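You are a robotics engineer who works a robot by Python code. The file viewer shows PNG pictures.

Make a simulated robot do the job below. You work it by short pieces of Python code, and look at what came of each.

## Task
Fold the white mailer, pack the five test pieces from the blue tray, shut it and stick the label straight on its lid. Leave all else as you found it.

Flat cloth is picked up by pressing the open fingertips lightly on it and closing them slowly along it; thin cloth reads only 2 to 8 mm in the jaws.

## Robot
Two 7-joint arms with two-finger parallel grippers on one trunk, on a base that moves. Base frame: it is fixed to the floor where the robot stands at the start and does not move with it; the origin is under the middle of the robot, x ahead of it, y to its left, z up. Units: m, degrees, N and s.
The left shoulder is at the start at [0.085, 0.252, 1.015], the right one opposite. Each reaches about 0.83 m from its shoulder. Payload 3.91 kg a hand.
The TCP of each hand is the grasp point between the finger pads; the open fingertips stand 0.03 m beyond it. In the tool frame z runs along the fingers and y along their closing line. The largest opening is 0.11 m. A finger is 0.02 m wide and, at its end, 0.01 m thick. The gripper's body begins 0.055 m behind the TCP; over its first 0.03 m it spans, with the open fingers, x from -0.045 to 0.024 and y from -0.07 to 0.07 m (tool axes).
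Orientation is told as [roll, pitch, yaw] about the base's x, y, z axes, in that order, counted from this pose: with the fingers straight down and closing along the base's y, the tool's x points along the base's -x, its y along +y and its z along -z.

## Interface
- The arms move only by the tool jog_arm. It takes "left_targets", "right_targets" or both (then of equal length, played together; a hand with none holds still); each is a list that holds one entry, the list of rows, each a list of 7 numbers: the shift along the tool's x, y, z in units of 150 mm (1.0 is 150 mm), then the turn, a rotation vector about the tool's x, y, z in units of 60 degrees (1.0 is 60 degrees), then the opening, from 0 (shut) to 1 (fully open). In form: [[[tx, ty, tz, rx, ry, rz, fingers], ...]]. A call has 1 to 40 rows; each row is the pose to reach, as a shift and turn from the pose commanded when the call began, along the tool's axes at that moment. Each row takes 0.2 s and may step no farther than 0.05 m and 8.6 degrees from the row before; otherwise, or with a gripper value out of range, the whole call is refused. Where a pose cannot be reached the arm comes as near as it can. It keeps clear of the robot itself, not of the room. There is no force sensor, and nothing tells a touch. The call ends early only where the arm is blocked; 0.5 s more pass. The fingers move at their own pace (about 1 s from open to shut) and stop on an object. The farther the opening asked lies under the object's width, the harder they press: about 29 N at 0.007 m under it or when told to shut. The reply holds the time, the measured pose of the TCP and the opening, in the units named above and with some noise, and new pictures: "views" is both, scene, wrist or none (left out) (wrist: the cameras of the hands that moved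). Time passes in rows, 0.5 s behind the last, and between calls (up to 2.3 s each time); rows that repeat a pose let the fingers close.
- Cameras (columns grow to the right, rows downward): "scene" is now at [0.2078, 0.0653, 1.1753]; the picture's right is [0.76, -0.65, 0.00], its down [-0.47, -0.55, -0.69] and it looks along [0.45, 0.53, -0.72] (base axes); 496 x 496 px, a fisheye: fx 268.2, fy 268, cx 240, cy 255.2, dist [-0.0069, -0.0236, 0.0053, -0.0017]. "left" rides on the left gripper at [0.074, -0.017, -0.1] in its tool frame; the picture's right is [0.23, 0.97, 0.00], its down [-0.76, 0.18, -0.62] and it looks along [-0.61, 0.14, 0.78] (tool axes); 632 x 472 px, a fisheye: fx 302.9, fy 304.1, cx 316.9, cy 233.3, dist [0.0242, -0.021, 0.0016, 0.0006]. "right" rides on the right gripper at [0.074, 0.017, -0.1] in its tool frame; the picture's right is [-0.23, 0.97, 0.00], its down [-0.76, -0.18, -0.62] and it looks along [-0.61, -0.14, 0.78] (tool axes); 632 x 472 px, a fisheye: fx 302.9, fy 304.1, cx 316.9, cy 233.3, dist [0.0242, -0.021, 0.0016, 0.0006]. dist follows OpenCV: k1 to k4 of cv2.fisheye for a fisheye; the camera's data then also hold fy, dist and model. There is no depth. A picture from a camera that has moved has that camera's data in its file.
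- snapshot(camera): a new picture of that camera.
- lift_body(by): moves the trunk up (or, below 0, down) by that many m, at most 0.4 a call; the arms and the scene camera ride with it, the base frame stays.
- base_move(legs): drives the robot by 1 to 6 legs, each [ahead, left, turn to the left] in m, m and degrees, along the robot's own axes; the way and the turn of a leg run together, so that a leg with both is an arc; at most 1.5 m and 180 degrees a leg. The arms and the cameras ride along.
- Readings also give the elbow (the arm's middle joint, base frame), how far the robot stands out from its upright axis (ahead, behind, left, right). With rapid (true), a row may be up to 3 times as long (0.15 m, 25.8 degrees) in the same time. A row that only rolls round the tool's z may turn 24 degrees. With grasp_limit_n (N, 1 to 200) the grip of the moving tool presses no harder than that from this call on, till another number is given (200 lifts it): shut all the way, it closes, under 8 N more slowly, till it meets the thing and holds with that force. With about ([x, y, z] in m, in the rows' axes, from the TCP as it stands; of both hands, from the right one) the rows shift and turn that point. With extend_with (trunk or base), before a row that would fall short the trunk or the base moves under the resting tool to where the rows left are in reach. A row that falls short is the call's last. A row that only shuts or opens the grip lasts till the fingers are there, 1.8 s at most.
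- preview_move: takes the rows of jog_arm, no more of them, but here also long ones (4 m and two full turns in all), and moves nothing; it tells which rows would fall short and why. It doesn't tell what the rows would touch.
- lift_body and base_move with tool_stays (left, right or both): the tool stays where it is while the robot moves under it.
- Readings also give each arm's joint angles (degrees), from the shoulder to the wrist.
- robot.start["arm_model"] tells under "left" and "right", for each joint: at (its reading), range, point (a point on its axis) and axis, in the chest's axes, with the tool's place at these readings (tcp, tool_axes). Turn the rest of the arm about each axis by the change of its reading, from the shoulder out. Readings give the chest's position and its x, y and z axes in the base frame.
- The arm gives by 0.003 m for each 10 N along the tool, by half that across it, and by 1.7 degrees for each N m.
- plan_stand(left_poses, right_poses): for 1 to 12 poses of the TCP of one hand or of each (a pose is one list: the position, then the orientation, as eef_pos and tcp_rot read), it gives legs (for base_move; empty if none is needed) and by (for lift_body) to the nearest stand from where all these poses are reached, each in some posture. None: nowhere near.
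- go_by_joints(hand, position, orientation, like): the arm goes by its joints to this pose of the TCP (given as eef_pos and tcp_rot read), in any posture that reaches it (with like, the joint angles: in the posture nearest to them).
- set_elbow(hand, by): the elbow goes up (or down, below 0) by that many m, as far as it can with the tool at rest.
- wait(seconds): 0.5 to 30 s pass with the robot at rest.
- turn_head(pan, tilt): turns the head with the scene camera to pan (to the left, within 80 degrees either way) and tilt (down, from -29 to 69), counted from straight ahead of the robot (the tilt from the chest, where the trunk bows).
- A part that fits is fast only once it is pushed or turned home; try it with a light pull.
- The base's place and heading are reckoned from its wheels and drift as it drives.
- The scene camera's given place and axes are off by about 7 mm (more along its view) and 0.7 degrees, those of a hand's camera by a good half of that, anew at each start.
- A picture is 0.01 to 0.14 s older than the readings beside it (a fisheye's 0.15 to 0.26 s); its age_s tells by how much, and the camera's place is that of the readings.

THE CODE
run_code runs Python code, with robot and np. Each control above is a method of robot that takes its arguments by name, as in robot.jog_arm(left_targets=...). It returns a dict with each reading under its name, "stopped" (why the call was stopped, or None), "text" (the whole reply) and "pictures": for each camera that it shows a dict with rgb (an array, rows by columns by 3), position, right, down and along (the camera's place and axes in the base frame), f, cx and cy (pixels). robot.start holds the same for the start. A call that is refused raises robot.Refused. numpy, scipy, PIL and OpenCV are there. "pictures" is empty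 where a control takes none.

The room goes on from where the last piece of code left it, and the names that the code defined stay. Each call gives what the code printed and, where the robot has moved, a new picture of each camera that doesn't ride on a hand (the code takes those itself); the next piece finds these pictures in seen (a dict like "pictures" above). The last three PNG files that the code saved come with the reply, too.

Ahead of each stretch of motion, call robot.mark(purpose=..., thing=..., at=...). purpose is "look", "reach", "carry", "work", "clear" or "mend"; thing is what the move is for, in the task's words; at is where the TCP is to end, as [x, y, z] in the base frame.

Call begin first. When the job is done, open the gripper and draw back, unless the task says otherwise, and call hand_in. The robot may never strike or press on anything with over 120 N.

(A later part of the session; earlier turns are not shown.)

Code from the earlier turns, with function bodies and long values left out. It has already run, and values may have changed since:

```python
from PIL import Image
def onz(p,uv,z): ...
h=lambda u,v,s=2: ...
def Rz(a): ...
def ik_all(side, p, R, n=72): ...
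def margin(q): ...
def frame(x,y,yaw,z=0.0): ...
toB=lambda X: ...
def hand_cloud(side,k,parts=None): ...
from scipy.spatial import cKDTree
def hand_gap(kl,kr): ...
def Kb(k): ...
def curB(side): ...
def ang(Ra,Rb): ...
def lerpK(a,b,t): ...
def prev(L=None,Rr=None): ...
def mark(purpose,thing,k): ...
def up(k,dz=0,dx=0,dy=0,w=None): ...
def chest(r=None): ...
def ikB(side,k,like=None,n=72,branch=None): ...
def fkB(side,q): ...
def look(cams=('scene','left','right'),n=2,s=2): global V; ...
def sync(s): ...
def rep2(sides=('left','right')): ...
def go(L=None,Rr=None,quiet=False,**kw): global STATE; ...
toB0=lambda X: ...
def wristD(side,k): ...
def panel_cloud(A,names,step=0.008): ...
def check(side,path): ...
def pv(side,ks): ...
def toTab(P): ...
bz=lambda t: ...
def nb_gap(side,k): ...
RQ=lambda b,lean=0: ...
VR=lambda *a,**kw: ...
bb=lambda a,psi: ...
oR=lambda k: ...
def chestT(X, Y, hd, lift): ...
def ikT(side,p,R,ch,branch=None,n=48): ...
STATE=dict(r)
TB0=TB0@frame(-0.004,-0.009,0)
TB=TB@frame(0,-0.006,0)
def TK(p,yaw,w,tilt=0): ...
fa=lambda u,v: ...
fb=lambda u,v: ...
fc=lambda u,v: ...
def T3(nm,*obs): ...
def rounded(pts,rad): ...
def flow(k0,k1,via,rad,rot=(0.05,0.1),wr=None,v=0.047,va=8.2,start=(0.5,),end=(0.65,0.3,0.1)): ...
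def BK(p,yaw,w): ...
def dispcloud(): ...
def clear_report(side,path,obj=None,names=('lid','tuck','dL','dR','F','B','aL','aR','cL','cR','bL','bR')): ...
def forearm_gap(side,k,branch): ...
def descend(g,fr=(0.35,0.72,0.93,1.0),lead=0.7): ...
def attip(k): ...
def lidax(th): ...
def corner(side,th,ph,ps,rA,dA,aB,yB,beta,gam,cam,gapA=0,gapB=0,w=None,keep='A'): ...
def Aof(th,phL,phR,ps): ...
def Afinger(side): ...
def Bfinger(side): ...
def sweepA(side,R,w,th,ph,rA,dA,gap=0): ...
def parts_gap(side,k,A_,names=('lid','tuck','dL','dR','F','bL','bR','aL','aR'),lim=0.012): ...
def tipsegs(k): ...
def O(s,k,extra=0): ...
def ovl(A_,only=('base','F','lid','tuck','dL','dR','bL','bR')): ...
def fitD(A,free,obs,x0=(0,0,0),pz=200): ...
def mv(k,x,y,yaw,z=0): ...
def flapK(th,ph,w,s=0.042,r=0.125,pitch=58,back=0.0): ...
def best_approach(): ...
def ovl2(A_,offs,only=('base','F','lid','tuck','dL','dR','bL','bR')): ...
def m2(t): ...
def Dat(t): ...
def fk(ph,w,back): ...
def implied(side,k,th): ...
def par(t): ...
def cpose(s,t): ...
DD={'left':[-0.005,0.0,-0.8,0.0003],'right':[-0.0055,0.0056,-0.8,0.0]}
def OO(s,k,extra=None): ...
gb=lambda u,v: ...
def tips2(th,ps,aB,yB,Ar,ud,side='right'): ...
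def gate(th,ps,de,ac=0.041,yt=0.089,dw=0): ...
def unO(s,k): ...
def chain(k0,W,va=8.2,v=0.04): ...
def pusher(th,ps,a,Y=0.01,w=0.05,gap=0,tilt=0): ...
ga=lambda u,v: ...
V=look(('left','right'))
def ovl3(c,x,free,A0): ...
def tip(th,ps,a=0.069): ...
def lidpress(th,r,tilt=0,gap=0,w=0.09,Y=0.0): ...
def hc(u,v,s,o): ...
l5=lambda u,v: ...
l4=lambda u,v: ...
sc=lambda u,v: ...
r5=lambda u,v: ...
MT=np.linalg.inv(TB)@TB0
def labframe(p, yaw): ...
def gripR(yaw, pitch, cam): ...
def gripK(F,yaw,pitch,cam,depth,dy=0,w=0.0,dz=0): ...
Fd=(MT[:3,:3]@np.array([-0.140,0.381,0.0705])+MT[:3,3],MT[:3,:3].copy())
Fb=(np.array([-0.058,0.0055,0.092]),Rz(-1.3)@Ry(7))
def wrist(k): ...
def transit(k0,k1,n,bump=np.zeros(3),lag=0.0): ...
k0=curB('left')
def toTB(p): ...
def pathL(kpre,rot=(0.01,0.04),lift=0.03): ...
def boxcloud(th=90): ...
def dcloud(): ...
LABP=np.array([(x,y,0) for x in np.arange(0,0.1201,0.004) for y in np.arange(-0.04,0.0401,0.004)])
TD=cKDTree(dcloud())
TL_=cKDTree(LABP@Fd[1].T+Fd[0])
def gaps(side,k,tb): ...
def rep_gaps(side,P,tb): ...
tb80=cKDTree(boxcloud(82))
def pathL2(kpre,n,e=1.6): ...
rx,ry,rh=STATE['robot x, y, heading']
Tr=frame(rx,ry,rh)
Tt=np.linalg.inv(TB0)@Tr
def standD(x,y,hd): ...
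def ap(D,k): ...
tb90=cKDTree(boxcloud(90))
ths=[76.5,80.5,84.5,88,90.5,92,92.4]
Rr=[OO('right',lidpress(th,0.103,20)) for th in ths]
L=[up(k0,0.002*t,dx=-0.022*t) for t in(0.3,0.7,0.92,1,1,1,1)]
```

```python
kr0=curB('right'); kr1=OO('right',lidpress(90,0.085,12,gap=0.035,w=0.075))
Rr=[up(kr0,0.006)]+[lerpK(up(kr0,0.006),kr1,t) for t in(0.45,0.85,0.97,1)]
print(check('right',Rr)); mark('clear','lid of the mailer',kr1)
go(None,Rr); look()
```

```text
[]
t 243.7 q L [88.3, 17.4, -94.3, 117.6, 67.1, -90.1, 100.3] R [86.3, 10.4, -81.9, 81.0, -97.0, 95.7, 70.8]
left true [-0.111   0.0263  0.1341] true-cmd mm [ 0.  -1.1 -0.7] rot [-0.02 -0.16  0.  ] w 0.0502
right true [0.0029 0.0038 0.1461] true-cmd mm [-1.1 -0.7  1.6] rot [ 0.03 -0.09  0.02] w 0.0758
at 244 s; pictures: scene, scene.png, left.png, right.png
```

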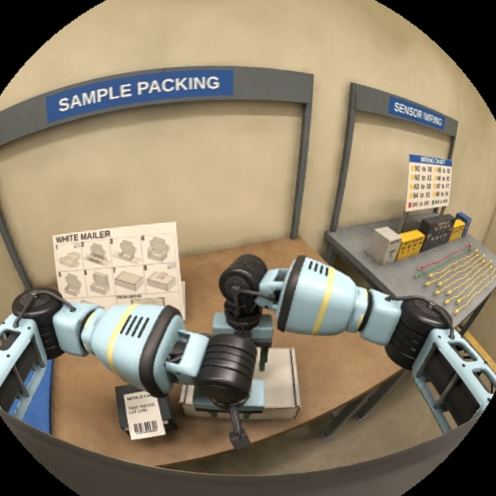

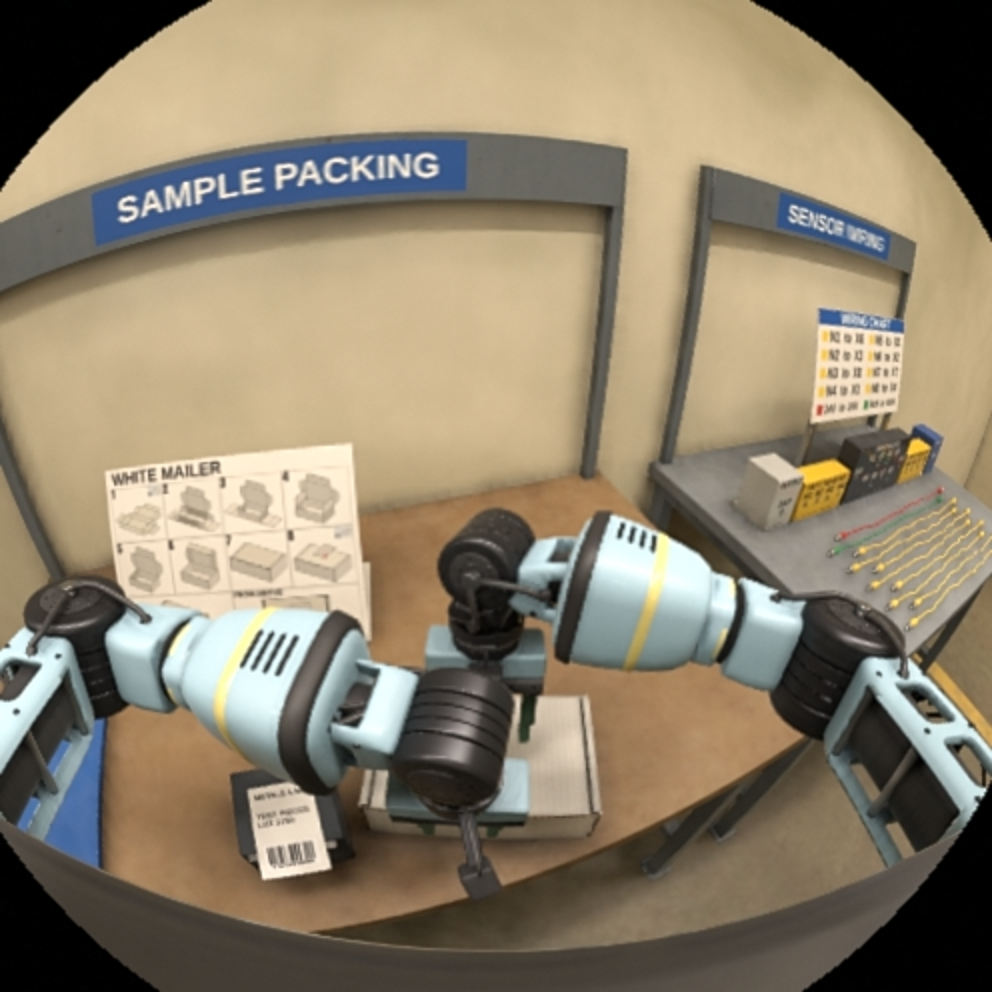

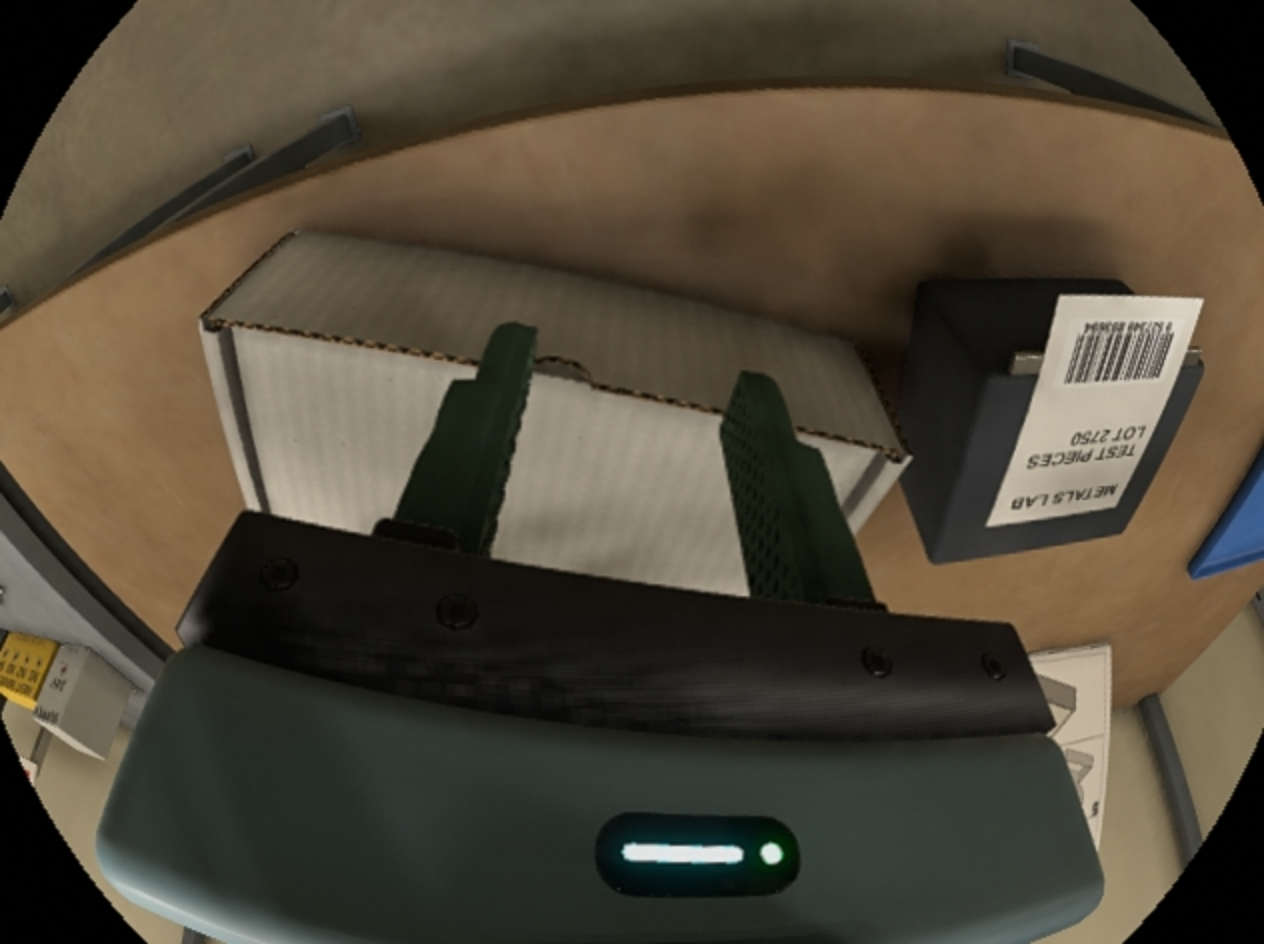

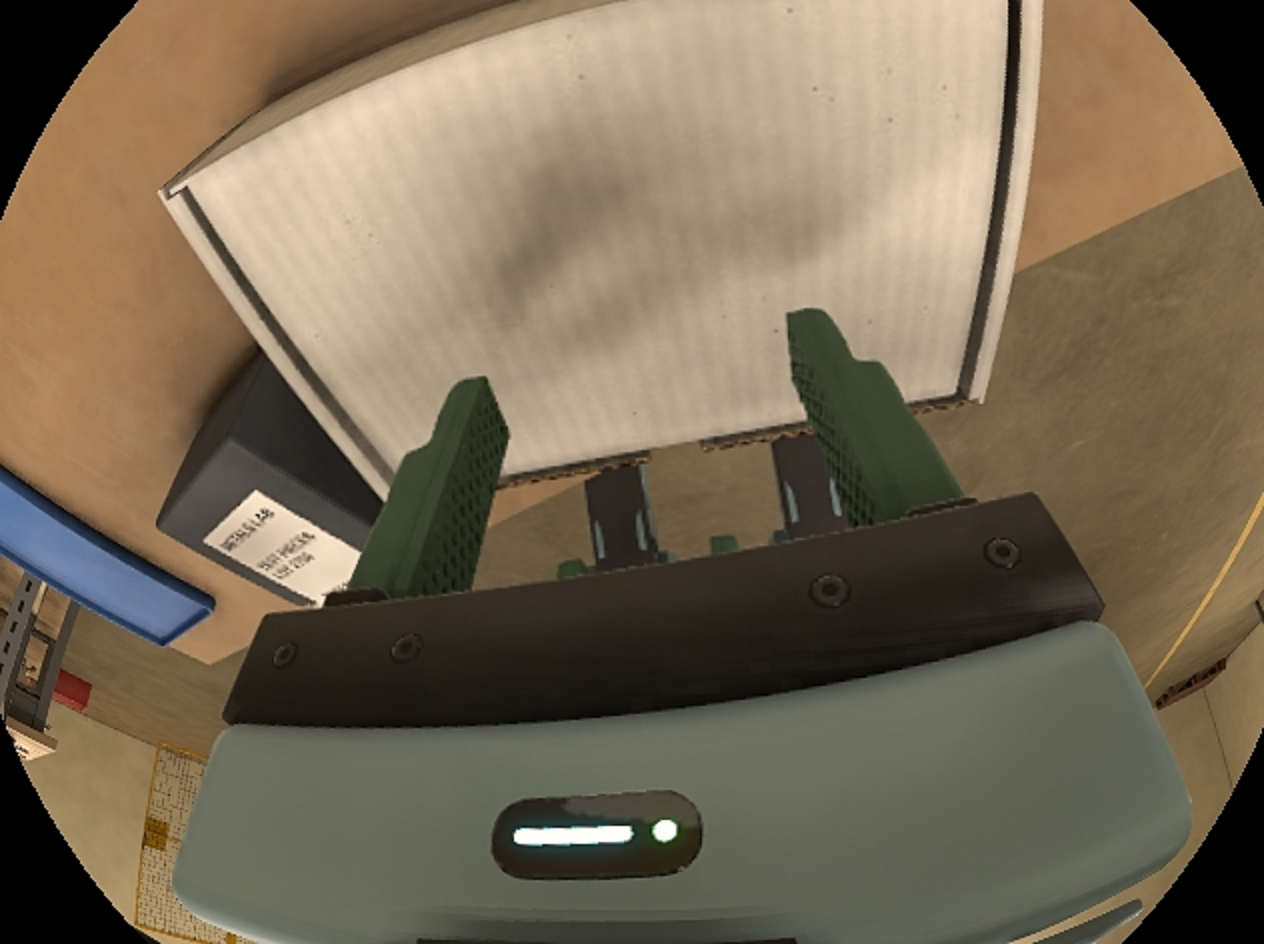

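```python
Vshut=dict(V)
rx,ry,rh=STATE['robot x, y, heading']; Tr=frame(rx,ry,rh); Tr[2,3]=0
k0=curB('left'); kr0=curB('right')
def legfor(st):
    Tn,Db=standD(*st); rel=np.linalg.inv(Tr)@Tn; th=np.arctan2(rel[1,0],rel[0,0])
    Vm=np.array([[np.sin(th),-(1-np.cos(th))],[1-np.cos(th),np.sin(th)]])/th
    return list(np.round(np.linalg.solve(Vm,rel[:2,3]),3))+[round(np.degrees(th),1)],Db
for st in[(-0.56,0.17,0),(-0.57,0.18,0),(-0.57,0.15,3)]:
    leg,Db=legfor(st); Di=np.linalg.inv(Db); ks=ap(Db,k0)
    print(st,leg,'L rides to',np.round(ks[0],3),'R rides to',np.round(ap(Db,kr0)[0],3),'R D',[round(wristD('right',ap(Di,OO('right',lidpress(90,r,tl)))),3) for r,tl in[(0.03,0),(0.03,-10),(0.08,0)]])
    for cam,yaw in[(-1,0),(-1,-10)]:
        kd=gripK(Fd,yaw,3,cam,0.016,w=0.03); kpre=gripK(Fd,yaw,3,cam,-0.015,w=0.03); kb=gripK(Fb,yaw,0,cam,0.016,w=0.03)
        kw=(kb[0]-0.035*kb[1][:,2],kb[1],kb[2])
        n=int(ang(ks[1],kpre[1])/8.3)+1; P0=[]
        for t in np.linspace(0,1,n+1)[1:]:
            kk=lerpK(ks,kpre,t); u=t**1.6; P0.append((ks[0]*(1-u)+kpre[0]*u+np.array([0,0,-0.02])*np.sin(np.pi*t),kk[1],kk[2]))
        P=P0+[kd,up(kd,0.03)]+[lerpK(up(kd,0.03),kb,t) for t in np.linspace(0.15,1,7)]+[kw]
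        Pv=[ap(Di,k) for k in P]
        print('  ',cam,yaw,n,'minD',round(min(wristD('left',k) for k in Pv),3),pv('left',Pv)[:170])
        print('     ',ikB('left',ap(Di,kd),branch=-1),ikB('left',ap(Di,kb),branch=-1)); print('     ',ikB('left',ap(Di,kd),branch=1),ikB('left',ap(Di,kb),branch=1))
rep_gaps('left',P0,tb90)
```

```text
(-0.56, 0.17, 0) [np.float64(-0.08), np.float64(-0.151), np.float64(20.5)] L rides to [-0.189 -0.02   0.135] R rides to [-0.073 -0.001  0.144] R D [np.float64(0.59), np.float64(0.563), np.float64(0.555)]
   -1 0 14 minD 0.305 every row is in reach
      (23, array([  66.,   44., -119.,  114.,  -52.,  -92., -149.]), array([-0.22,  0.48,  0.26])) (29, array([ 13.,   7., -41., 105., -49., -26., 143.]), array([-0.4 ,  0.29,  0.1 ]))
      (30, array([ -9.,   9., -14., 114.,  99.,  16.,  -6.]), array([-0.51,  0.31,  0.12])) (38, array([ 24.,  17., -56., 105., 126.,  39., -18.]), array([-0.34,  0.34,  0.12]))
   -1 -10 14 minD 0.304 every row is in reach
      (30, array([-10.,   8.,  -6., 114.,  49.,  -2.,  46.]), array([-0.52,  0.31,  0.12])) (37, array([ 16.,  14., -42., 105., -29., -19., 132.]), array([-0.38,  0.33,  0.11]))
      (30, array([ -10.,    8.,   -6.,  114., -131.,    2., -134.]), array([-0.52,  0.31,  0.12])) (35, array([ 44.,  29., -78., 105., 129.,  42.,   2.]), array([-0.25,  0.4 ,  0.17]))
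(-0.57, 0.18, 0) [np.float64(-0.092), np.float64(-0.143), np.float64(20.5)] L rides to [-0.202 -0.014  0.135] R rides to [-0.086  0.005  0.144] R D [np.float64(0.595), np.float64(0.568), np.float64(0.56)]
   -1 0 14 minD 0.308 every row is in reach
      (23, array([  66.,   42., -118.,  112.,  -50.,  -92., -149.]), array([-0.21,  0.47,  0.26])) (28, array([ 14.,   5., -41., 102., -49., -26., 143.]), array([-0.39,  0.28,  0.1 ]))
      (32, array([ -6.,  12., -18., 112., 101.,  21.,  -6.]), array([-0.5 ,  0.33,  0.12])) (37, array([ 26.,  15., -57., 102., 127.,  39., -18.]), array([-0.33,  0.33,  0.12]))
   -1 -10 14 minD 0.307 every row is in reach
      (30, array([ -8.,   7.,  -7., 113.,  18.,  -2.,  75.]), array([-0.51,  0.3 ,  0.12])) (35, array([ 18.,  12., -42., 103., -29., -19., 132.]), array([-0.37,  0.32,  0.11]))
      (31, array([ -8.,  11., -10., 113., 122.,   4., -25.]), array([-0.5 ,  0.33,  0.12])) (34, array([ 45.,  27., -78., 103., 130.,  41.,   2.]), array([-0.24,  0.39,  0.17]))
(-0.57, 0.15, 3) [np.float64(-0.091), np.float64(-0.171), np.float64(23.5)] L rides to [-0.198 -0.026  0.135] R rides to [-0.084 -0.002  0.144] R D [np.float64(0.593), np.float64(0.568), np.float64(0.56)]
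   -1 0 14 minD 0.309 every row is in reach
      (25, array([  68.,   44., -119.,  111.,  -51.,  -87., -147.]), array([-0.21,  0.48,  0.27])) (30, array([ 14.,   7., -40., 103., -42., -23., 137.]), array([-0.39,  0.29,  0.1 ]))
      (33, array([ -5.,  13., -16., 111., 105.,  17.,  -8.]), array([-0.49,  0.33,  0.12])) (35, array([ 33.,  21., -65., 103., 129.,  41., -11.]), array([-0.3 ,  0.36,  0.13]))
   -1 -10 14 minD 0.309 every row is in reach
      (33, array([ -6.,  12.,  -8., 111.,  31.,  -2.,  67.]), array([-0.49,  0.33,  0.12])) (37, array([ 21.,  16., -45., 103., -27., -18., 135.]), array([-0.35,  0.34,  0.11]))
      (33, array([ -5.,  16., -12., 111., 123.,   4., -22.]), array([-0.49,  0.35,  0.12])) (35, array([ 50.,  30., -83., 103., 129.,  40.,   8.]), array([-0.23,  0.4 ,  0.19]))
   box [90, 86, 84, 82, 81, 81, 82, 83, 86, 89, 93, 96, 100, 111]
   disp [161, 156, 149, 143, 133, 123, 111, 99, 85, 71, 57, 50, 45, 39]
   lab [156, 146, 136, 127, 120, 115, 102, 89, 74, 57, 42, 28, 24, 19]
   tab [999, 999, 999, 999, 999, 97, 90, 85, 50, 44, 42, 43, 41, 40]
   D [356, 339, 324, 311, 302, 297, 297, 300, 306, 316, 327, 340, 354, 368]
at 244 s; pictures: scene
```

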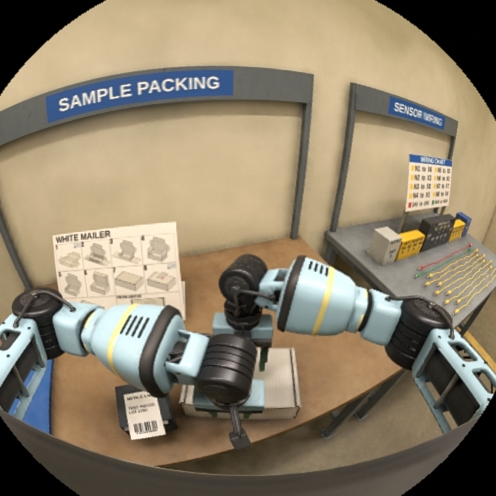

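```python
leg,Db=legfor((-0.565,0.175,0)); print(leg)
mark('reach','label',ap(Db,k0))
r=robot.base_move(legs=[[float(x) for x in leg]]); STATE=dict(r); print(r['stopped']); print(r['text'])
sync('left'); sync('right'); look(); rep2()
```

```text
[np.float64(-0.086), np.float64(-0.147), np.float64(20.5)]
None
t: 246.0
left_eef_pos: [0.2647, 0.4687, 0.935]
left_tcp_rot: [0.0, -5.1, 20.8]
left_width: 0.0502
left_joint angles: [88.3, 17.4, -94.3, 117.6, 67.1, -90.0, 100.3]
left_elbow: [0.1644, 0.7592, 1.1378]
right_eef_pos: [0.3797, 0.4898, 0.9445]
right_tcp_rot: [-0.1, -11.9, -159.5]
right_width: 0.0758
right_joint angles: [86.2, 10.3, -81.9, 81.0, -97.1, 95.7, 70.8]
right_elbow: [0.3904, 0.1985, 1.1314]
trunk travel left (down, up): [-0.484, 0.03]
robot x, y, heading: [-0.0346, 0.3377, 21.5]
stands out: [0.564, 0.28, 0.381, 0.35]
chest position: [-0.0256, 0.3372, 1.2365]
chest axes: [[0.9022, 0.3533, -0.2476], [-0.3645, 0.9312, 0.0005], [0.2307, 0.0898, 0.9689]]
head pan, tilt: [0.0, 35.1]
left true [-0.1934 -0.0173  0.1346] true-cmd mm [-0.  0.  0.] rot [-0. -0.  0.] w 0.0502
right true [-0.081   0.0025  0.1461] true-cmd mm [0. 0. 0.] rot [0. 0. 0.] w 0.0758
at 246 s; pictures: scene, scene.png, left.png, right.png
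```

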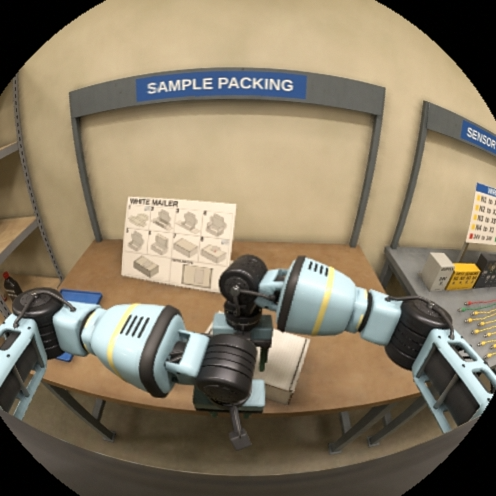

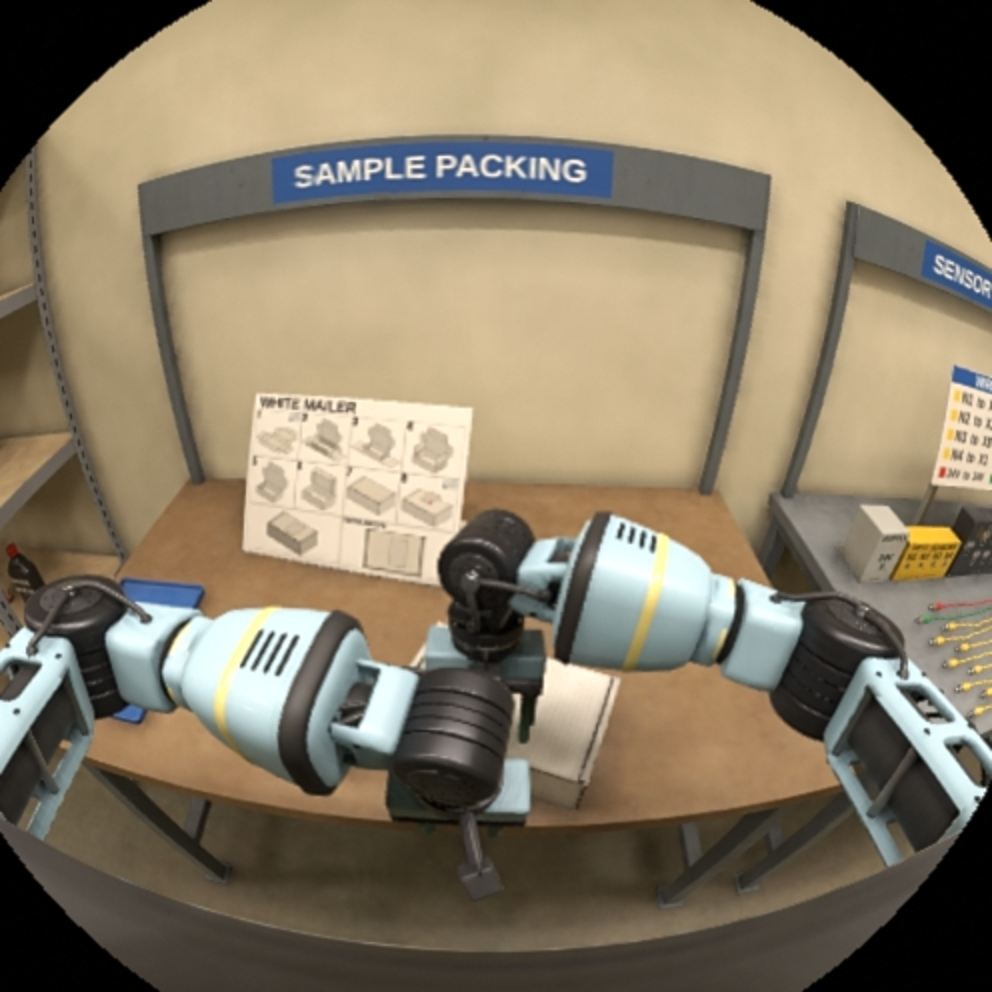

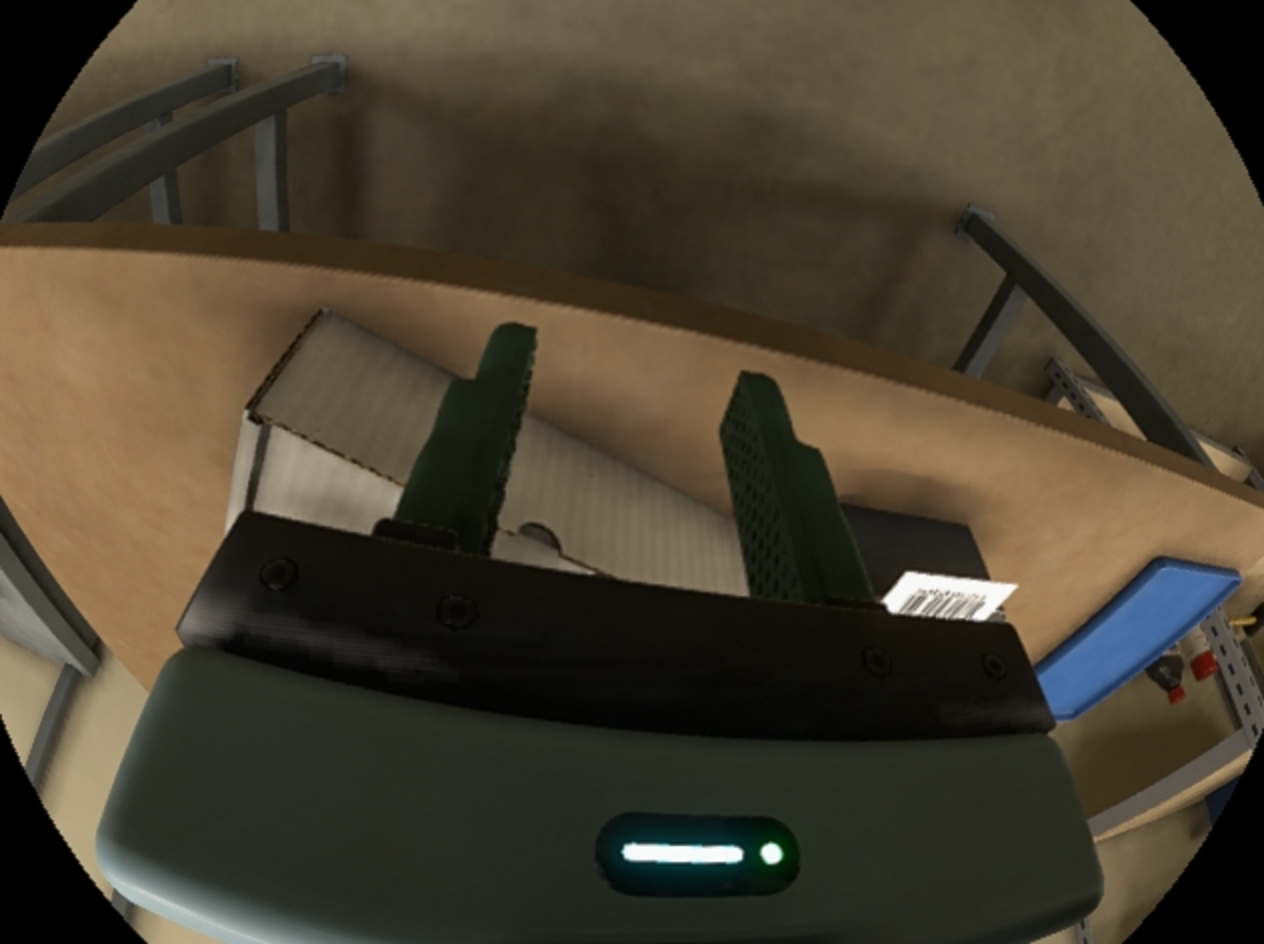

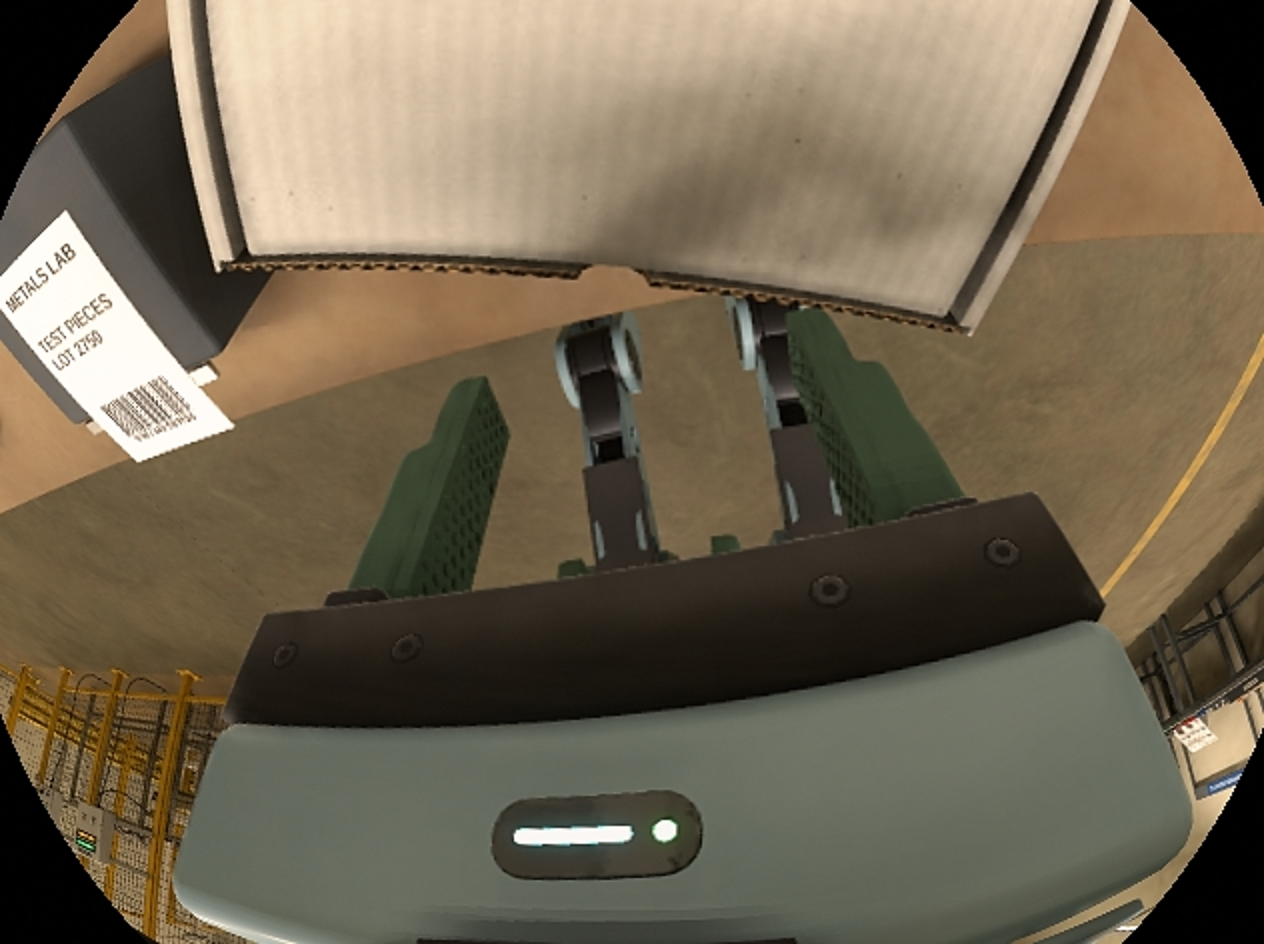

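```python
Vst=dict(V)
A0=Aof(90.5,90,90,90)
obsL=[(V['left'],'F',(-0.1567,-0.1253),h(251,412)),(V['left'],'F',(-0.1462,0),h(540,523)),(V['left'],'base',(-0.0815,-0.128,0),h(324,310))]
xl=fitD(A0,['yaw'],obsL)
obsR=[(V['right'],'F',(-0.1567,-0.1253),h(965,331)),(V['right'],'F',(-0.1567,0.1253),h(224,268)),(V['right'],'F',(-0.1567,0.0105),h(580,275)),(V['right'],'F',(-0.1567,-0.0105),h(648,281)),(V['right'],'lid',(0.315,0.118,0),h(250,254)),(V['right'],'lid',(0.315,-0.118,0),h(947,312))]
xr=fitD(A0,['yaw','lid'],obsR); ovl3('right',xr,['yaw','lid'],A0)
T3('near right',(V['left'],h(905,571)),(V['right'],h(235,426))); T3('near left',(V['left'],h(1019,584)),(V['right'],h(139,462)))
zt=TB0[2,3]
for z in(0.0705,0.074):
    print(z,'R',[np.round(toB0(onz(V['right'],h(*uv),zt+z)[0]),4) for uv in[(235,426),(139,462),(67,210)]],'L',[np.round(toB0(onz(V['left'],h(*uv),zt+z)[0]),4) for uv in[(905,571),(1019,584)]])
S_=[robot.snapshot(camera='scene')['pictures']['scene']['rgb'].astype(float) for i in range(8)]
im=Image.fromarray(np.mean(S_,0).astype(np.uint8)).crop((115,190,245,300)); im.resize((1170,990),Image.LANCZOS).save('card.png')
```

```text
offset mm [-0.3  7.   0.4] {'yaw': -0.2} res [ 0.6  0.5  0.   0.  -0.7 -0.6]
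offset mm [-3.5  4.7  0.2] {'yaw': -1.1, 'lid': 91.7} res [-1.7 -0.2  2.6  1.  -0.7  1.  -0.   1.1 -2.1 -2.3  2.3 -0.8]
near right [-0.1416  0.337   0.0777] [array([0., 0.]), array([ 0., -0.])]
near left [-0.1433  0.4123  0.0778] [array([-0.2, -0.3]), array([-0.2,  0.3])]
0.0705 R [array([-0.1469,  0.3456,  0.0705]), array([-0.1485,  0.4239,  0.0705]), array([-0.03  ,  0.3475,  0.0705])] L [array([-0.1334,  0.3447,  0.0705]), array([-0.1345,  0.4246,  0.0705])]
0.074 R [array([-0.1443,  0.3414,  0.074 ]), array([-0.1459,  0.418 ,  0.074 ]), array([-0.0299,  0.3433,  0.074 ])] L [array([-0.1374,  0.3409,  0.074 ]), array([-0.1385,  0.419 ,  0.074 ])]
at 246 s; pictures: right.png, card.png
```

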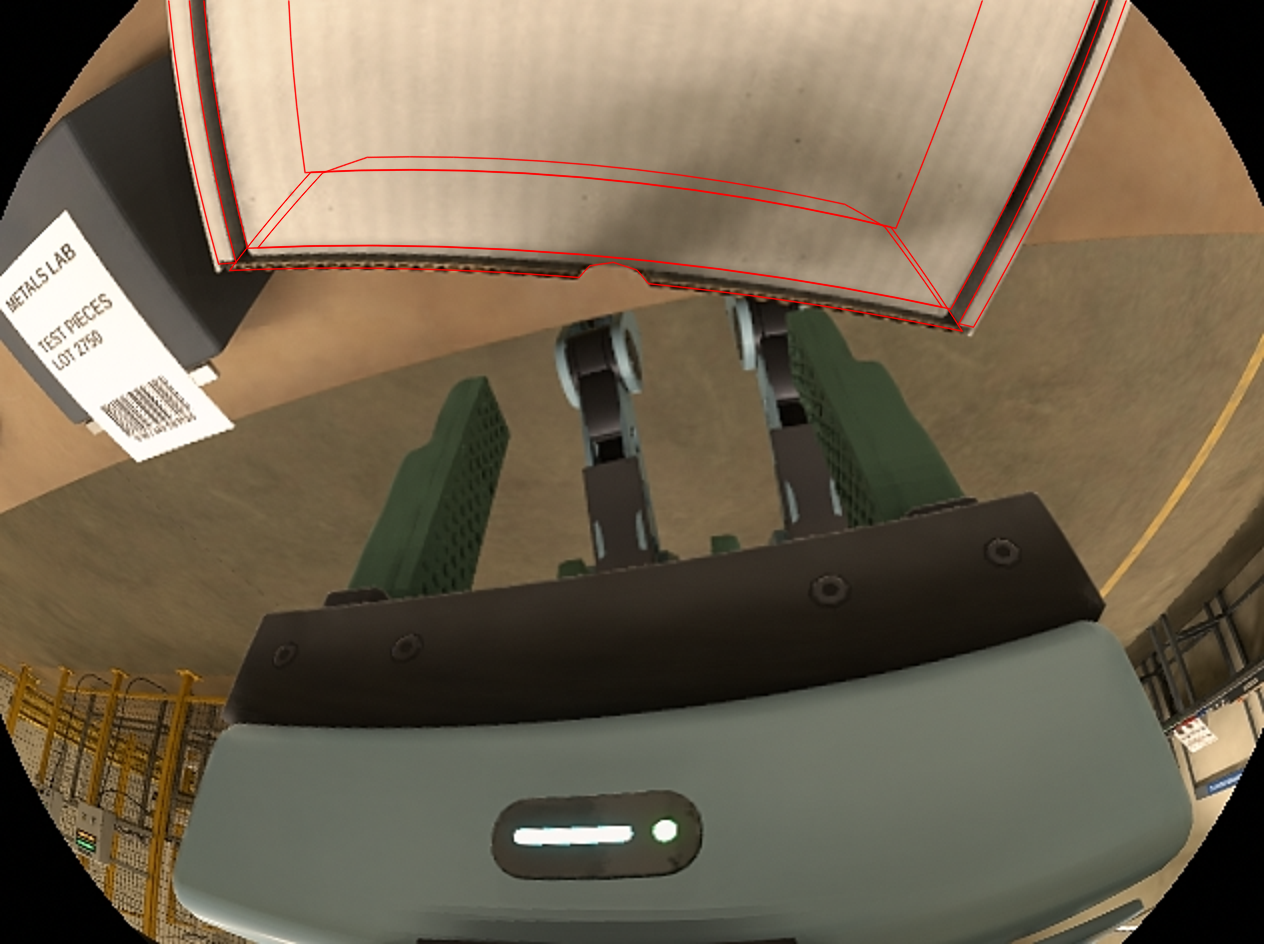

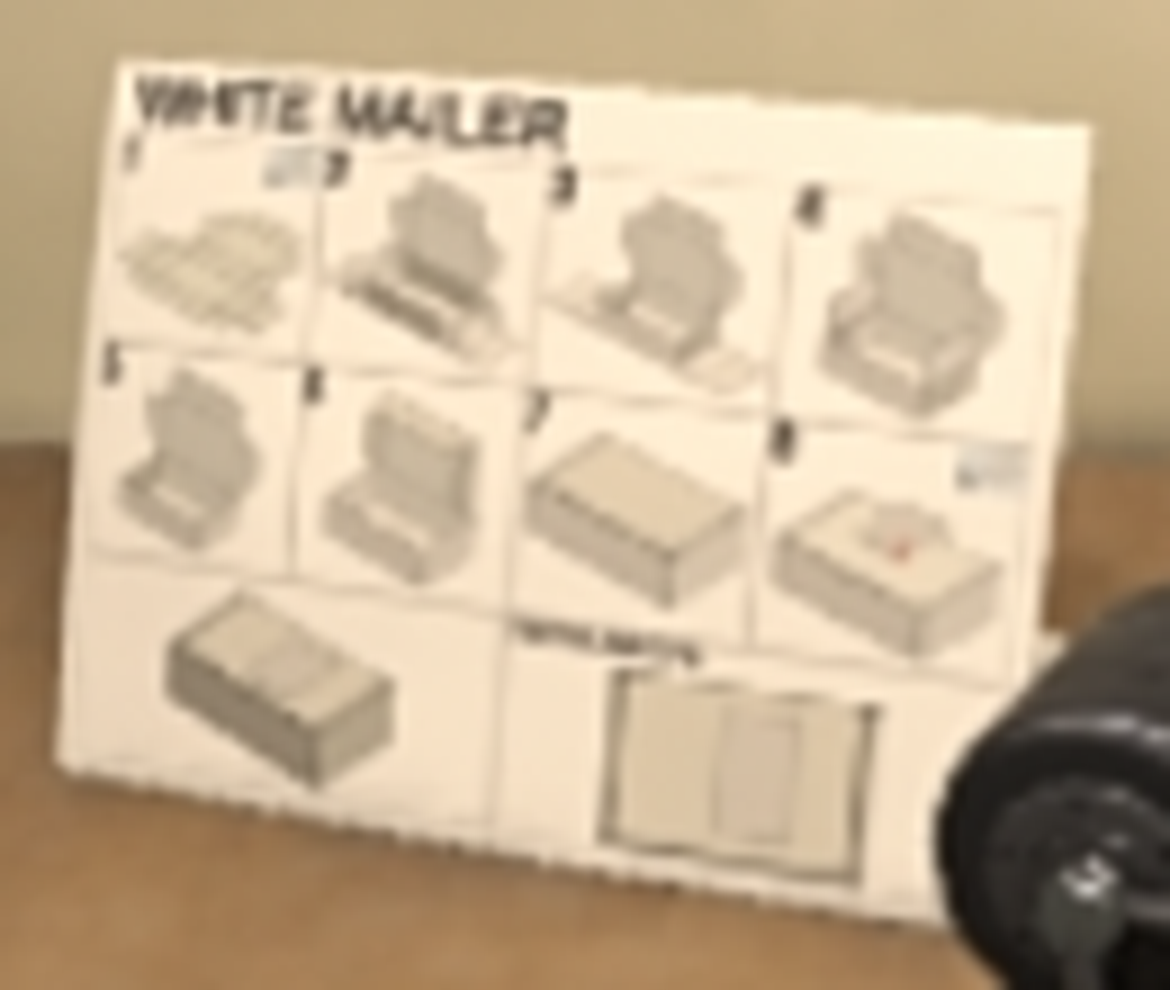

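```python
DD['left']=[-0.001,0.006,-0.7,0.001]; DD['right']=[-0.003,0.005,-1.0,0.0005]
Fd=(toTB([-0.1410,0.379,0.075]),MT[:3,:3].copy())
k0=curB('left'); kr0=curB('right')
def swing(ks,kpre):
    tot=ang(ks[1],kpre[1]); n=int(np.ceil(tot/8.2-1.55)); wts=np.array([0.5]+[1]*n+[0.65,0.3,0.1]); ts=np.cumsum(wts)/wts.sum(); P0=[]
    for t in ts:
        kk=lerpK(ks,kpre,t); u=t**1.4; P0.append((ks[0]*(1-u)+kpre[0]*u+np.array([0,0,-0.02])*np.sin(np.pi*t)+toTB([-0.012,0,0])*0-MT[:3,0]*0.012*np.sin(np.pi*t**2),kk[1],kk[2]))
    return P0
for yaw in(0,-5,-10):
    kd=gripK(Fd,yaw,0,-1,0.018,w=0.03); kpre=gripK(Fd,yaw,0,-1,-0.022,w=0.03); kb=gripK(Fb,yaw,0,-1,0.018,w=0.03); kw=(kb[0]-0.035*kb[1][:,2],kb[1],kb[2])
    P0=swing(k0,kpre)
    P=P0+[kd,up(kd,0.03)]+[lerpK(up(kd,0.03),kb,t) for t in np.linspace(0.15,1,7)]+[kw]
    print(yaw,len(P0),check('left',P0),pv('left',P))
    if yaw==0: rep_gaps('left',P0,tb90); L=P0
krw=OO('right',lidpress(90,0.03,-5,gap=0.055,w=0.04))
n=len(L); ts=np.clip(np.array([0.04,0.14,0.28,0.43,0.58,0.73,0.86,0.95,0.99,1]+[1]*30)[:n],0,1)
Rr=[lerpK(kr0,krw,t) for t in ts]; print(check('right',Rr),wristD('right',krw)); prev(L,Rr)
```

```text
0 17 [] left hand would fall short: row 15, 16, 17, 18 (row 15: the arm would meet the robot's body; short by 0.006 m and 2.0 degrees; another posture of the arm reaches the last pose; with extend_with the robot looks for a place from which the rows are in reach)
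   box [88, 85, 82, 81, 82, 84, 86, 90, 94, 99, 103, 106, 108, 109, 112, 114, 114]
   disp [151, 147, 141, 135, 127, 120, 112, 104, 96, 86, 76, 68, 63, 57, 51, 48, 47]
   lab [146, 141, 134, 126, 119, 111, 102, 93, 83, 71, 60, 49, 41, 34, 28, 26, 25]
   tab [999, 197, 999, 999, 999, 999, 93, 89, 86, 84, 57, 45, 45, 47, 43, 43, 44]
   D [375, 356, 338, 323, 311, 303, 299, 300, 306, 314, 326, 341, 357, 374, 386, 391, 393]
-5 17 [] every row is in reach
-10 17 [] every row is in reach
[] 0.5627841674416677
rows 17 min hand gap 0.044 at 0
left hand would fall short: row 15, 16, 17 (row 15: the arm would meet the robot's body; short by 0.006 m and 2.0 degrees; another posture of the arm reaches the last pose; with extend_with the robot looks for a place from which the rows are in reach)
at 246 s; pictures: scene
```

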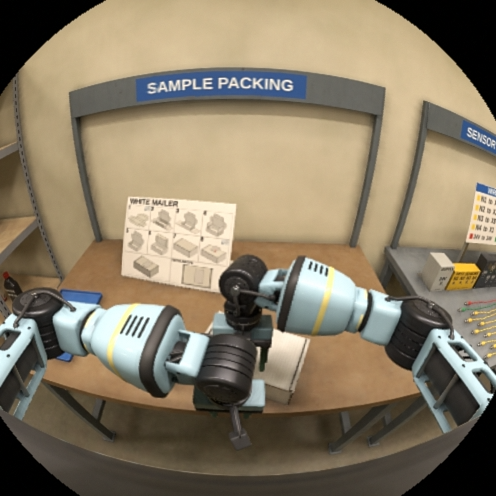

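```python
qL=np.array(STATE['left_joint angles'])
def sols(side,k,br):
    pc,Rc=chest(); p,R,w=Kb(k); S=[(q,toB(Rc@e+pc)) for q,e in ik_all(side,Rc.T@(p-pc),Rc.T@R,72) if np.sign(q[5])==br and margin(q)>8]
    return S
for yaw in(0,):
    kpre=gripK(Fd,yaw,0,-1,-0.022,w=0.03)
    for br in(1,-1):
        for q,e in sols('left',kpre,br): print(br,np.round(q),np.round(toTab(e)[0],2))
```

```text
1 [-17.  -3.  -6. 115.  25.   6.  59.] [-0.69  0.4   0.13]
1 [-16.   1.  -9. 115.  53.   9.  34.] [-0.68  0.42  0.13]
1 [-16.   5. -12. 115.  67.  13.  22.] [-0.68  0.44  0.13]
1 [-15.   9. -15. 115.  75.  17.  17.] [-0.67  0.46  0.13]
1 [-14.  13. -18. 115.  80.  21.  14.] [-0.67  0.49  0.13]
1 [-12.  17. -21. 115.  84.  26.  12.] [-0.66  0.51  0.13]
1 [-10.  21. -24. 115.  87.  30.  11.] [-0.65  0.53  0.14]
1 [ -8.  24. -28. 115.  89.  34.  11.] [-0.64  0.54  0.14]
1 [ -6.  28. -32. 115.  92.  39.  11.] [-0.62  0.56  0.14]
1 [ -4.  31. -36. 115.  94.  43.  12.] [-0.61  0.58  0.15]
1 [ -1.  34. -41. 115.  96.  47.  12.] [-0.59  0.59  0.15]
1 [  3.  37. -46. 115.  98.  52.  13.] [-0.58  0.61  0.16]
1 [  7.  40. -51. 115. 100.  56.  14.] [-0.56  0.62  0.16]
1 [ 11.  42. -57. 115. 102.  60.  15.] [-0.54  0.63  0.17]
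1 [ 16.  44. -63. 115. 104.  65.  16.] [-0.52  0.64  0.18]
1 [ 21.  46. -70. 115. 106.  69.  17.] [-0.5   0.64  0.19]
1 [ 27.  47. -77. 115. 108.  73.  18.] [-0.48  0.65  0.19]
1 [ 33.  48. -84. 115. 110.  77.  20.] [-0.46  0.65  0.2 ]
1 [ 39.  48. -91. 115. 112.  81.  21.] [-0.44  0.65  0.21]
1 [ 45.  48. -99. 115. 114.  85.  23.] [-0.42  0.65  0.22]
1 [  51.   47. -106.  115.  117.   89.   25.] [-0.4   0.65  0.23]
1 [  56.   45. -113.  115.  119.   93.   27.] [-0.38  0.64  0.24]
1 [  62.   44. -119.  115.  122.   97.   29.] [-0.36  0.63  0.25]
1 [  66.   41. -125.  115.  124.  101.   32.] [-0.34  0.63  0.26]
1 [  70.   39. -131.  115.  127.  104.   34.] [-0.33  0.62  0.26]
1 [-17. -11.  -0. 115. -49.   9. 129.] [-0.68  0.36  0.14]
1 [-17.  -7.  -3. 115. -18.   6. 101.] [-0.69  0.38  0.14]
-1 [ -17.   -3.   -6.  115. -155.   -6. -121.] [-0.69  0.4   0.13]
-1 [ -16.    1.   -9.  115. -127.   -9. -146.] [-0.68  0.42  0.13]
-1 [ -16.    5.  -12.  115. -113.  -13. -158.] [-0.68  0.44  0.13]
-1 [ -15.    9.  -15.  115. -105.  -17. -163.] [-0.67  0.46  0.13]
-1 [  21.   46.  -70.  115.  -74.  -69. -163.] [-0.5   0.64  0.19]
-1 [  27.   47.  -77.  115.  -72.  -73. -162.] [-0.48  0.65  0.19]
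-1 [  33.   48.  -84.  115.  -70.  -77. -160.] [-0.46  0.65  0.2 ]
-1 [  39.   48.  -91.  115.  -68.  -81. -159.] [-0.44  0.65  0.21]
-1 [  45.   48.  -99.  115.  -66.  -85. -157.] [-0.42  0.65  0.22]
-1 [  51.   47. -106.  115.  -63.  -89. -155.] [-0.4   0.65  0.23]
-1 [  56.   45. -113.  115.  -61.  -93. -153.] [-0.38  0.64  0.24]
-1 [  62.   44. -119.  115.  -58.  -97. -151.] [-0.36  0.63  0.25]
-1 [  66.   41. -125.  115.  -56. -101. -148.] [-0.34  0.63  0.26]
-1 [  70.   39. -131.  115.  -53. -104. -146.] [-0.33  0.62  0.26]
-1 [-17. -11.  -0. 115. 131.  -9. -51.] [-0.68  0.36  0.14]
at 246 s; pictures: none, as the robot has not moved
```

```python
S=sols('left',kpre,1)
for q1 in(-6,7,21):
    qe=min(S,key=lambda s:abs(s[0][0]-q1))[0]; print(np.round(qe))
    P=[fkB('left',qL+(qe-qL)*t) for t in np.linspace(0,1,15)]; P=[(k[0],k[1],0.05) for k in P]
    print('  ',[tuple(float(x) for x in np.round(toTab(k[0])[0],2)) for k in P[::2]]); rep_gaps('left',P,tb90)
    print('   R',[int(1000*hand_gap(k,kr0)) for k in P])
# Cartesian alternative that keeps the elbow out: check postures along swing
for k in swing(k0,kpre)[::2]:
    s=sols('left',k,-1); 
    print([ (tuple(int(x) for x in q)) for q,e in s if abs(q[1]-20)<2.2])
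```

```text
[ -6.  28. -32. 115.  92.  39.  11.]
   [(-0.24, 0.19, 0.14), (-0.29, 0.12, 0.13), (-0.3, 0.06, 0.16), (-0.28, 0.05, 0.2), (-0.23, 0.08, 0.21), (-0.19, 0.15, 0.19), (-0.17, 0.25, 0.14), (-0.19, 0.38, 0.08)]
   box [92, 107, 122, 122, 118, 113, 105, 96, 86, 76, 72, 61, 44, 64, 115]
   disp [153, 168, 187, 203, 211, 190, 170, 155, 151, 148, 136, 101, 78, 27, 49]
   lab [148, 165, 186, 202, 208, 184, 160, 142, 132, 132, 124, 97, 61, 25, 30]
   tab [999, 999, 999, 999, 999, 999, 999, 999, 260, 126, 99, 76, 53, 61, 34]
   D [383, 384, 384, 385, 386, 387, 387, 388, 389, 389, 390, 391, 391, 392, 393]
   R [40, 56, 65, 63, 59, 60, 64, 60, 44, 31, 4, 4, 11, 81, 153]
[  7.  40. -51. 115. 100.  56.  14.]
   [(-0.24, 0.19, 0.14), (-0.28, 0.13, 0.13), (-0.3, 0.08, 0.15), (-0.28, 0.07, 0.17), (-0.24, 0.09, 0.19), (-0.19, 0.16, 0.17), (-0.17, 0.26, 0.13), (-0.19, 0.38, 0.08)]
   box [92, 106, 119, 121, 118, 113, 105, 96, 87, 80, 67, 51, 46, 69, 115]
   disp [153, 162, 176, 188, 194, 174, 156, 147, 147, 145, 130, 99, 77, 29, 49]
   lab [148, 158, 173, 185, 189, 165, 143, 130, 128, 129, 122, 92, 63, 22, 30]
   tab [999, 999, 999, 999, 999, 999, 999, 999, 999, 158, 83, 64, 80, 57, 34]
   D [383, 384, 384, 385, 386, 387, 387, 388, 389, 389, 390, 391, 391, 392, 393]
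   R [40, 55, 61, 59, 58, 61, 64, 58, 44, 31, 8, 18, 24, 86, 153]
[ 21.  46. -70. 115. 106.  69.  17.]
   [(-0.24, 0.19, 0.14), (-0.28, 0.13, 0.12), (-0.3, 0.09, 0.14), (-0.28, 0.08, 0.16), (-0.24, 0.1, 0.17), (-0.2, 0.17, 0.16), (-0.17, 0.26, 0.12), (-0.19, 0.38, 0.07)]
   box [92, 106, 118, 121, 119, 115, 109, 101, 87, 75, 60, 47, 48, 71, 115]
   disp [153, 158, 169, 179, 185, 166, 151, 145, 146, 144, 129, 99, 76, 30, 49]
   lab [148, 154, 165, 175, 179, 157, 136, 126, 127, 128, 121, 91, 65, 21, 30]
   tab [999, 999, 999, 999, 999, 999, 999, 999, 999, 192, 115, 95, 75, 54, 33]
   D [383, 384, 384, 385, 386, 387, 387, 388, 389, 389, 390, 391, 391, 392, 393]
   R [40, 55, 59, 57, 58, 61, 64, 57, 45, 35, 20, 18, 30, 87, 153]
[(74, 18, -82, 119, 55, -99, 96), (78, 18, -86, 119, 58, -95, 99), (83, 18, -90, 119, 60, -92, 101), (87, 18, -95, 119, 63, -88, 103), (91, 18, -99, 119, 65, -84, 105)]
[(44, 18, -60, 127, 25, -106, 83), (48, 20, -63, 127, 28, -104, 88), (52, 21, -67, 127, 31, -102, 92), (98, 21, -112, 127, 49, -71, 126), (103, 20, -116, 127, 50, -67, 130), (107, 17, -120, 127, 51, -64, 133)]
[(24, 18, -48, 132, 7, -94, 77), (28, 21, -51, 132, 9, -94, 81), (107, 19, -130, 132, 26, -65, 158)]
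[(7, 18, -38, 135, -3, -74, 76), (10, 21, -41, 135, -3, -75, 81)]
[(-4, 18, -31, 134, -10, -52, 83)]
[(-10, 20, -27, 129, -26, -34, 106)]
[(-12, 21, -25, 123, -60, -24, 148)]
[]
[]
at 246 s; pictures: none, as the robot has not moved
```

```python
def swing2(ks,kpre,bend=0,e=1.4,dip=0.0):
    # orientation path bent by 'bend' degrees about vertical at mid-way
    def ev(t):
        kk=lerpK(ks,kpre,t); u=t**e
        return (ks[0]*(1-u)+kpre[0]*u+np.array([0,0,-dip])*np.sin(np.pi*t)-MT[:3,0]*0.012*np.sin(np.pi*t**2),Rz(bend*np.sin(np.pi*t))@kk[1],kk[2])
    ss=np.linspace(0,1,200); D=[ev(t) for t in ss]
    c=np.r_[0,np.cumsum([max(np.linalg.norm(D[i+1][0]-D[i][0])/0.046,ang(D[i][1],D[i+1][1])/8.2) for i in range(199)])]
    n=int(np.ceil(c[-1]-1.55)); w=np.array([0.5]+[1]*n+[0.65,0.3,0.1])
    return [ev(t) for t in np.interp(np.cumsum(w)/w.sum()*c[-1],c,ss)]
for yaw,bend,e in[(0,0,1.4),(-10,0,1.4),(-10,-15,1.0),(-5,-25,1.0),(0,-30,1.0),(-10,-30,1.0),(-15,-15,1.2)]:
    kd=gripK(Fd,yaw,0,1,0.018,w=0.03); kpre=gripK(Fd,yaw,0,1,-0.022,w=0.03); kb=gripK(Fb,yaw,0,1,0.018,w=0.03); kw=(kb[0]-0.035*kb[1][:,2],kb[1],kb[2])
    P0=swing2(k0,kpre,bend,e)
    P=P0+[kd,up(kd,0.03)]+[lerpK(up(kd,0.03),kb,t) for t in np.linspace(0.15,1,7)]+[kw]
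    print(yaw,bend,e,len(P0),'minD',round(min(wristD('left',k) for k in P0),3),pv('left',P)[:150])
    print('      further left:',pv('left',P0+[gripK(Fd,yaw+d,0,1,-0.022,w=0.03) for d in(5,10,15,20)])[:150])
```

```text
0 0 1.4 17 minD 0.343 left hand would fall short: row 11, 12, 13, 14, 15, 16, 17, 18, 19, 20, 21, 22 (row 11: joint 3, 6 at its end (1 is at the shoulder); short by 0.008 m
      further left: left hand would fall short: row 11, 12, 13, 14, 15, 16, 17, 18, 19, 20, 21 (row 11: joint 3, 6 at its end (1 is at the shoulder); short by 0.008 m and
-10 0 1.4 18 minD 0.329 left hand would fall short: row 12, 13, 14, 15, 16, 17, 18 (row 12: joint 3, 6 at its end (1 is at the shoulder); short by 0.017 m and 8.0 degrees; an
      further left: left hand would fall short: row 12, 13, 14, 15, 16, 17, 18, 19 (row 12: joint 3, 6 at its end (1 is at the shoulder); short by 0.017 m and 8.0 degrees
-10 -15 1.0 18 minD 0.304 every row is in reach
      further left: every row is in reach
-5 -25 1.0 19 minD 0.297 every row is in reach
      further left: every row is in reach
0 -30 1.0 19 minD 0.295 every row is in reach
      further left: every row is in reach
-10 -30 1.0 19 minD 0.29 every row is in reach
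      further left: every row is in reach
-15 -15 1.2 19 minD 0.301 every row is in reach
      further left: every row is in reach
at 246 s; pictures: scene
```

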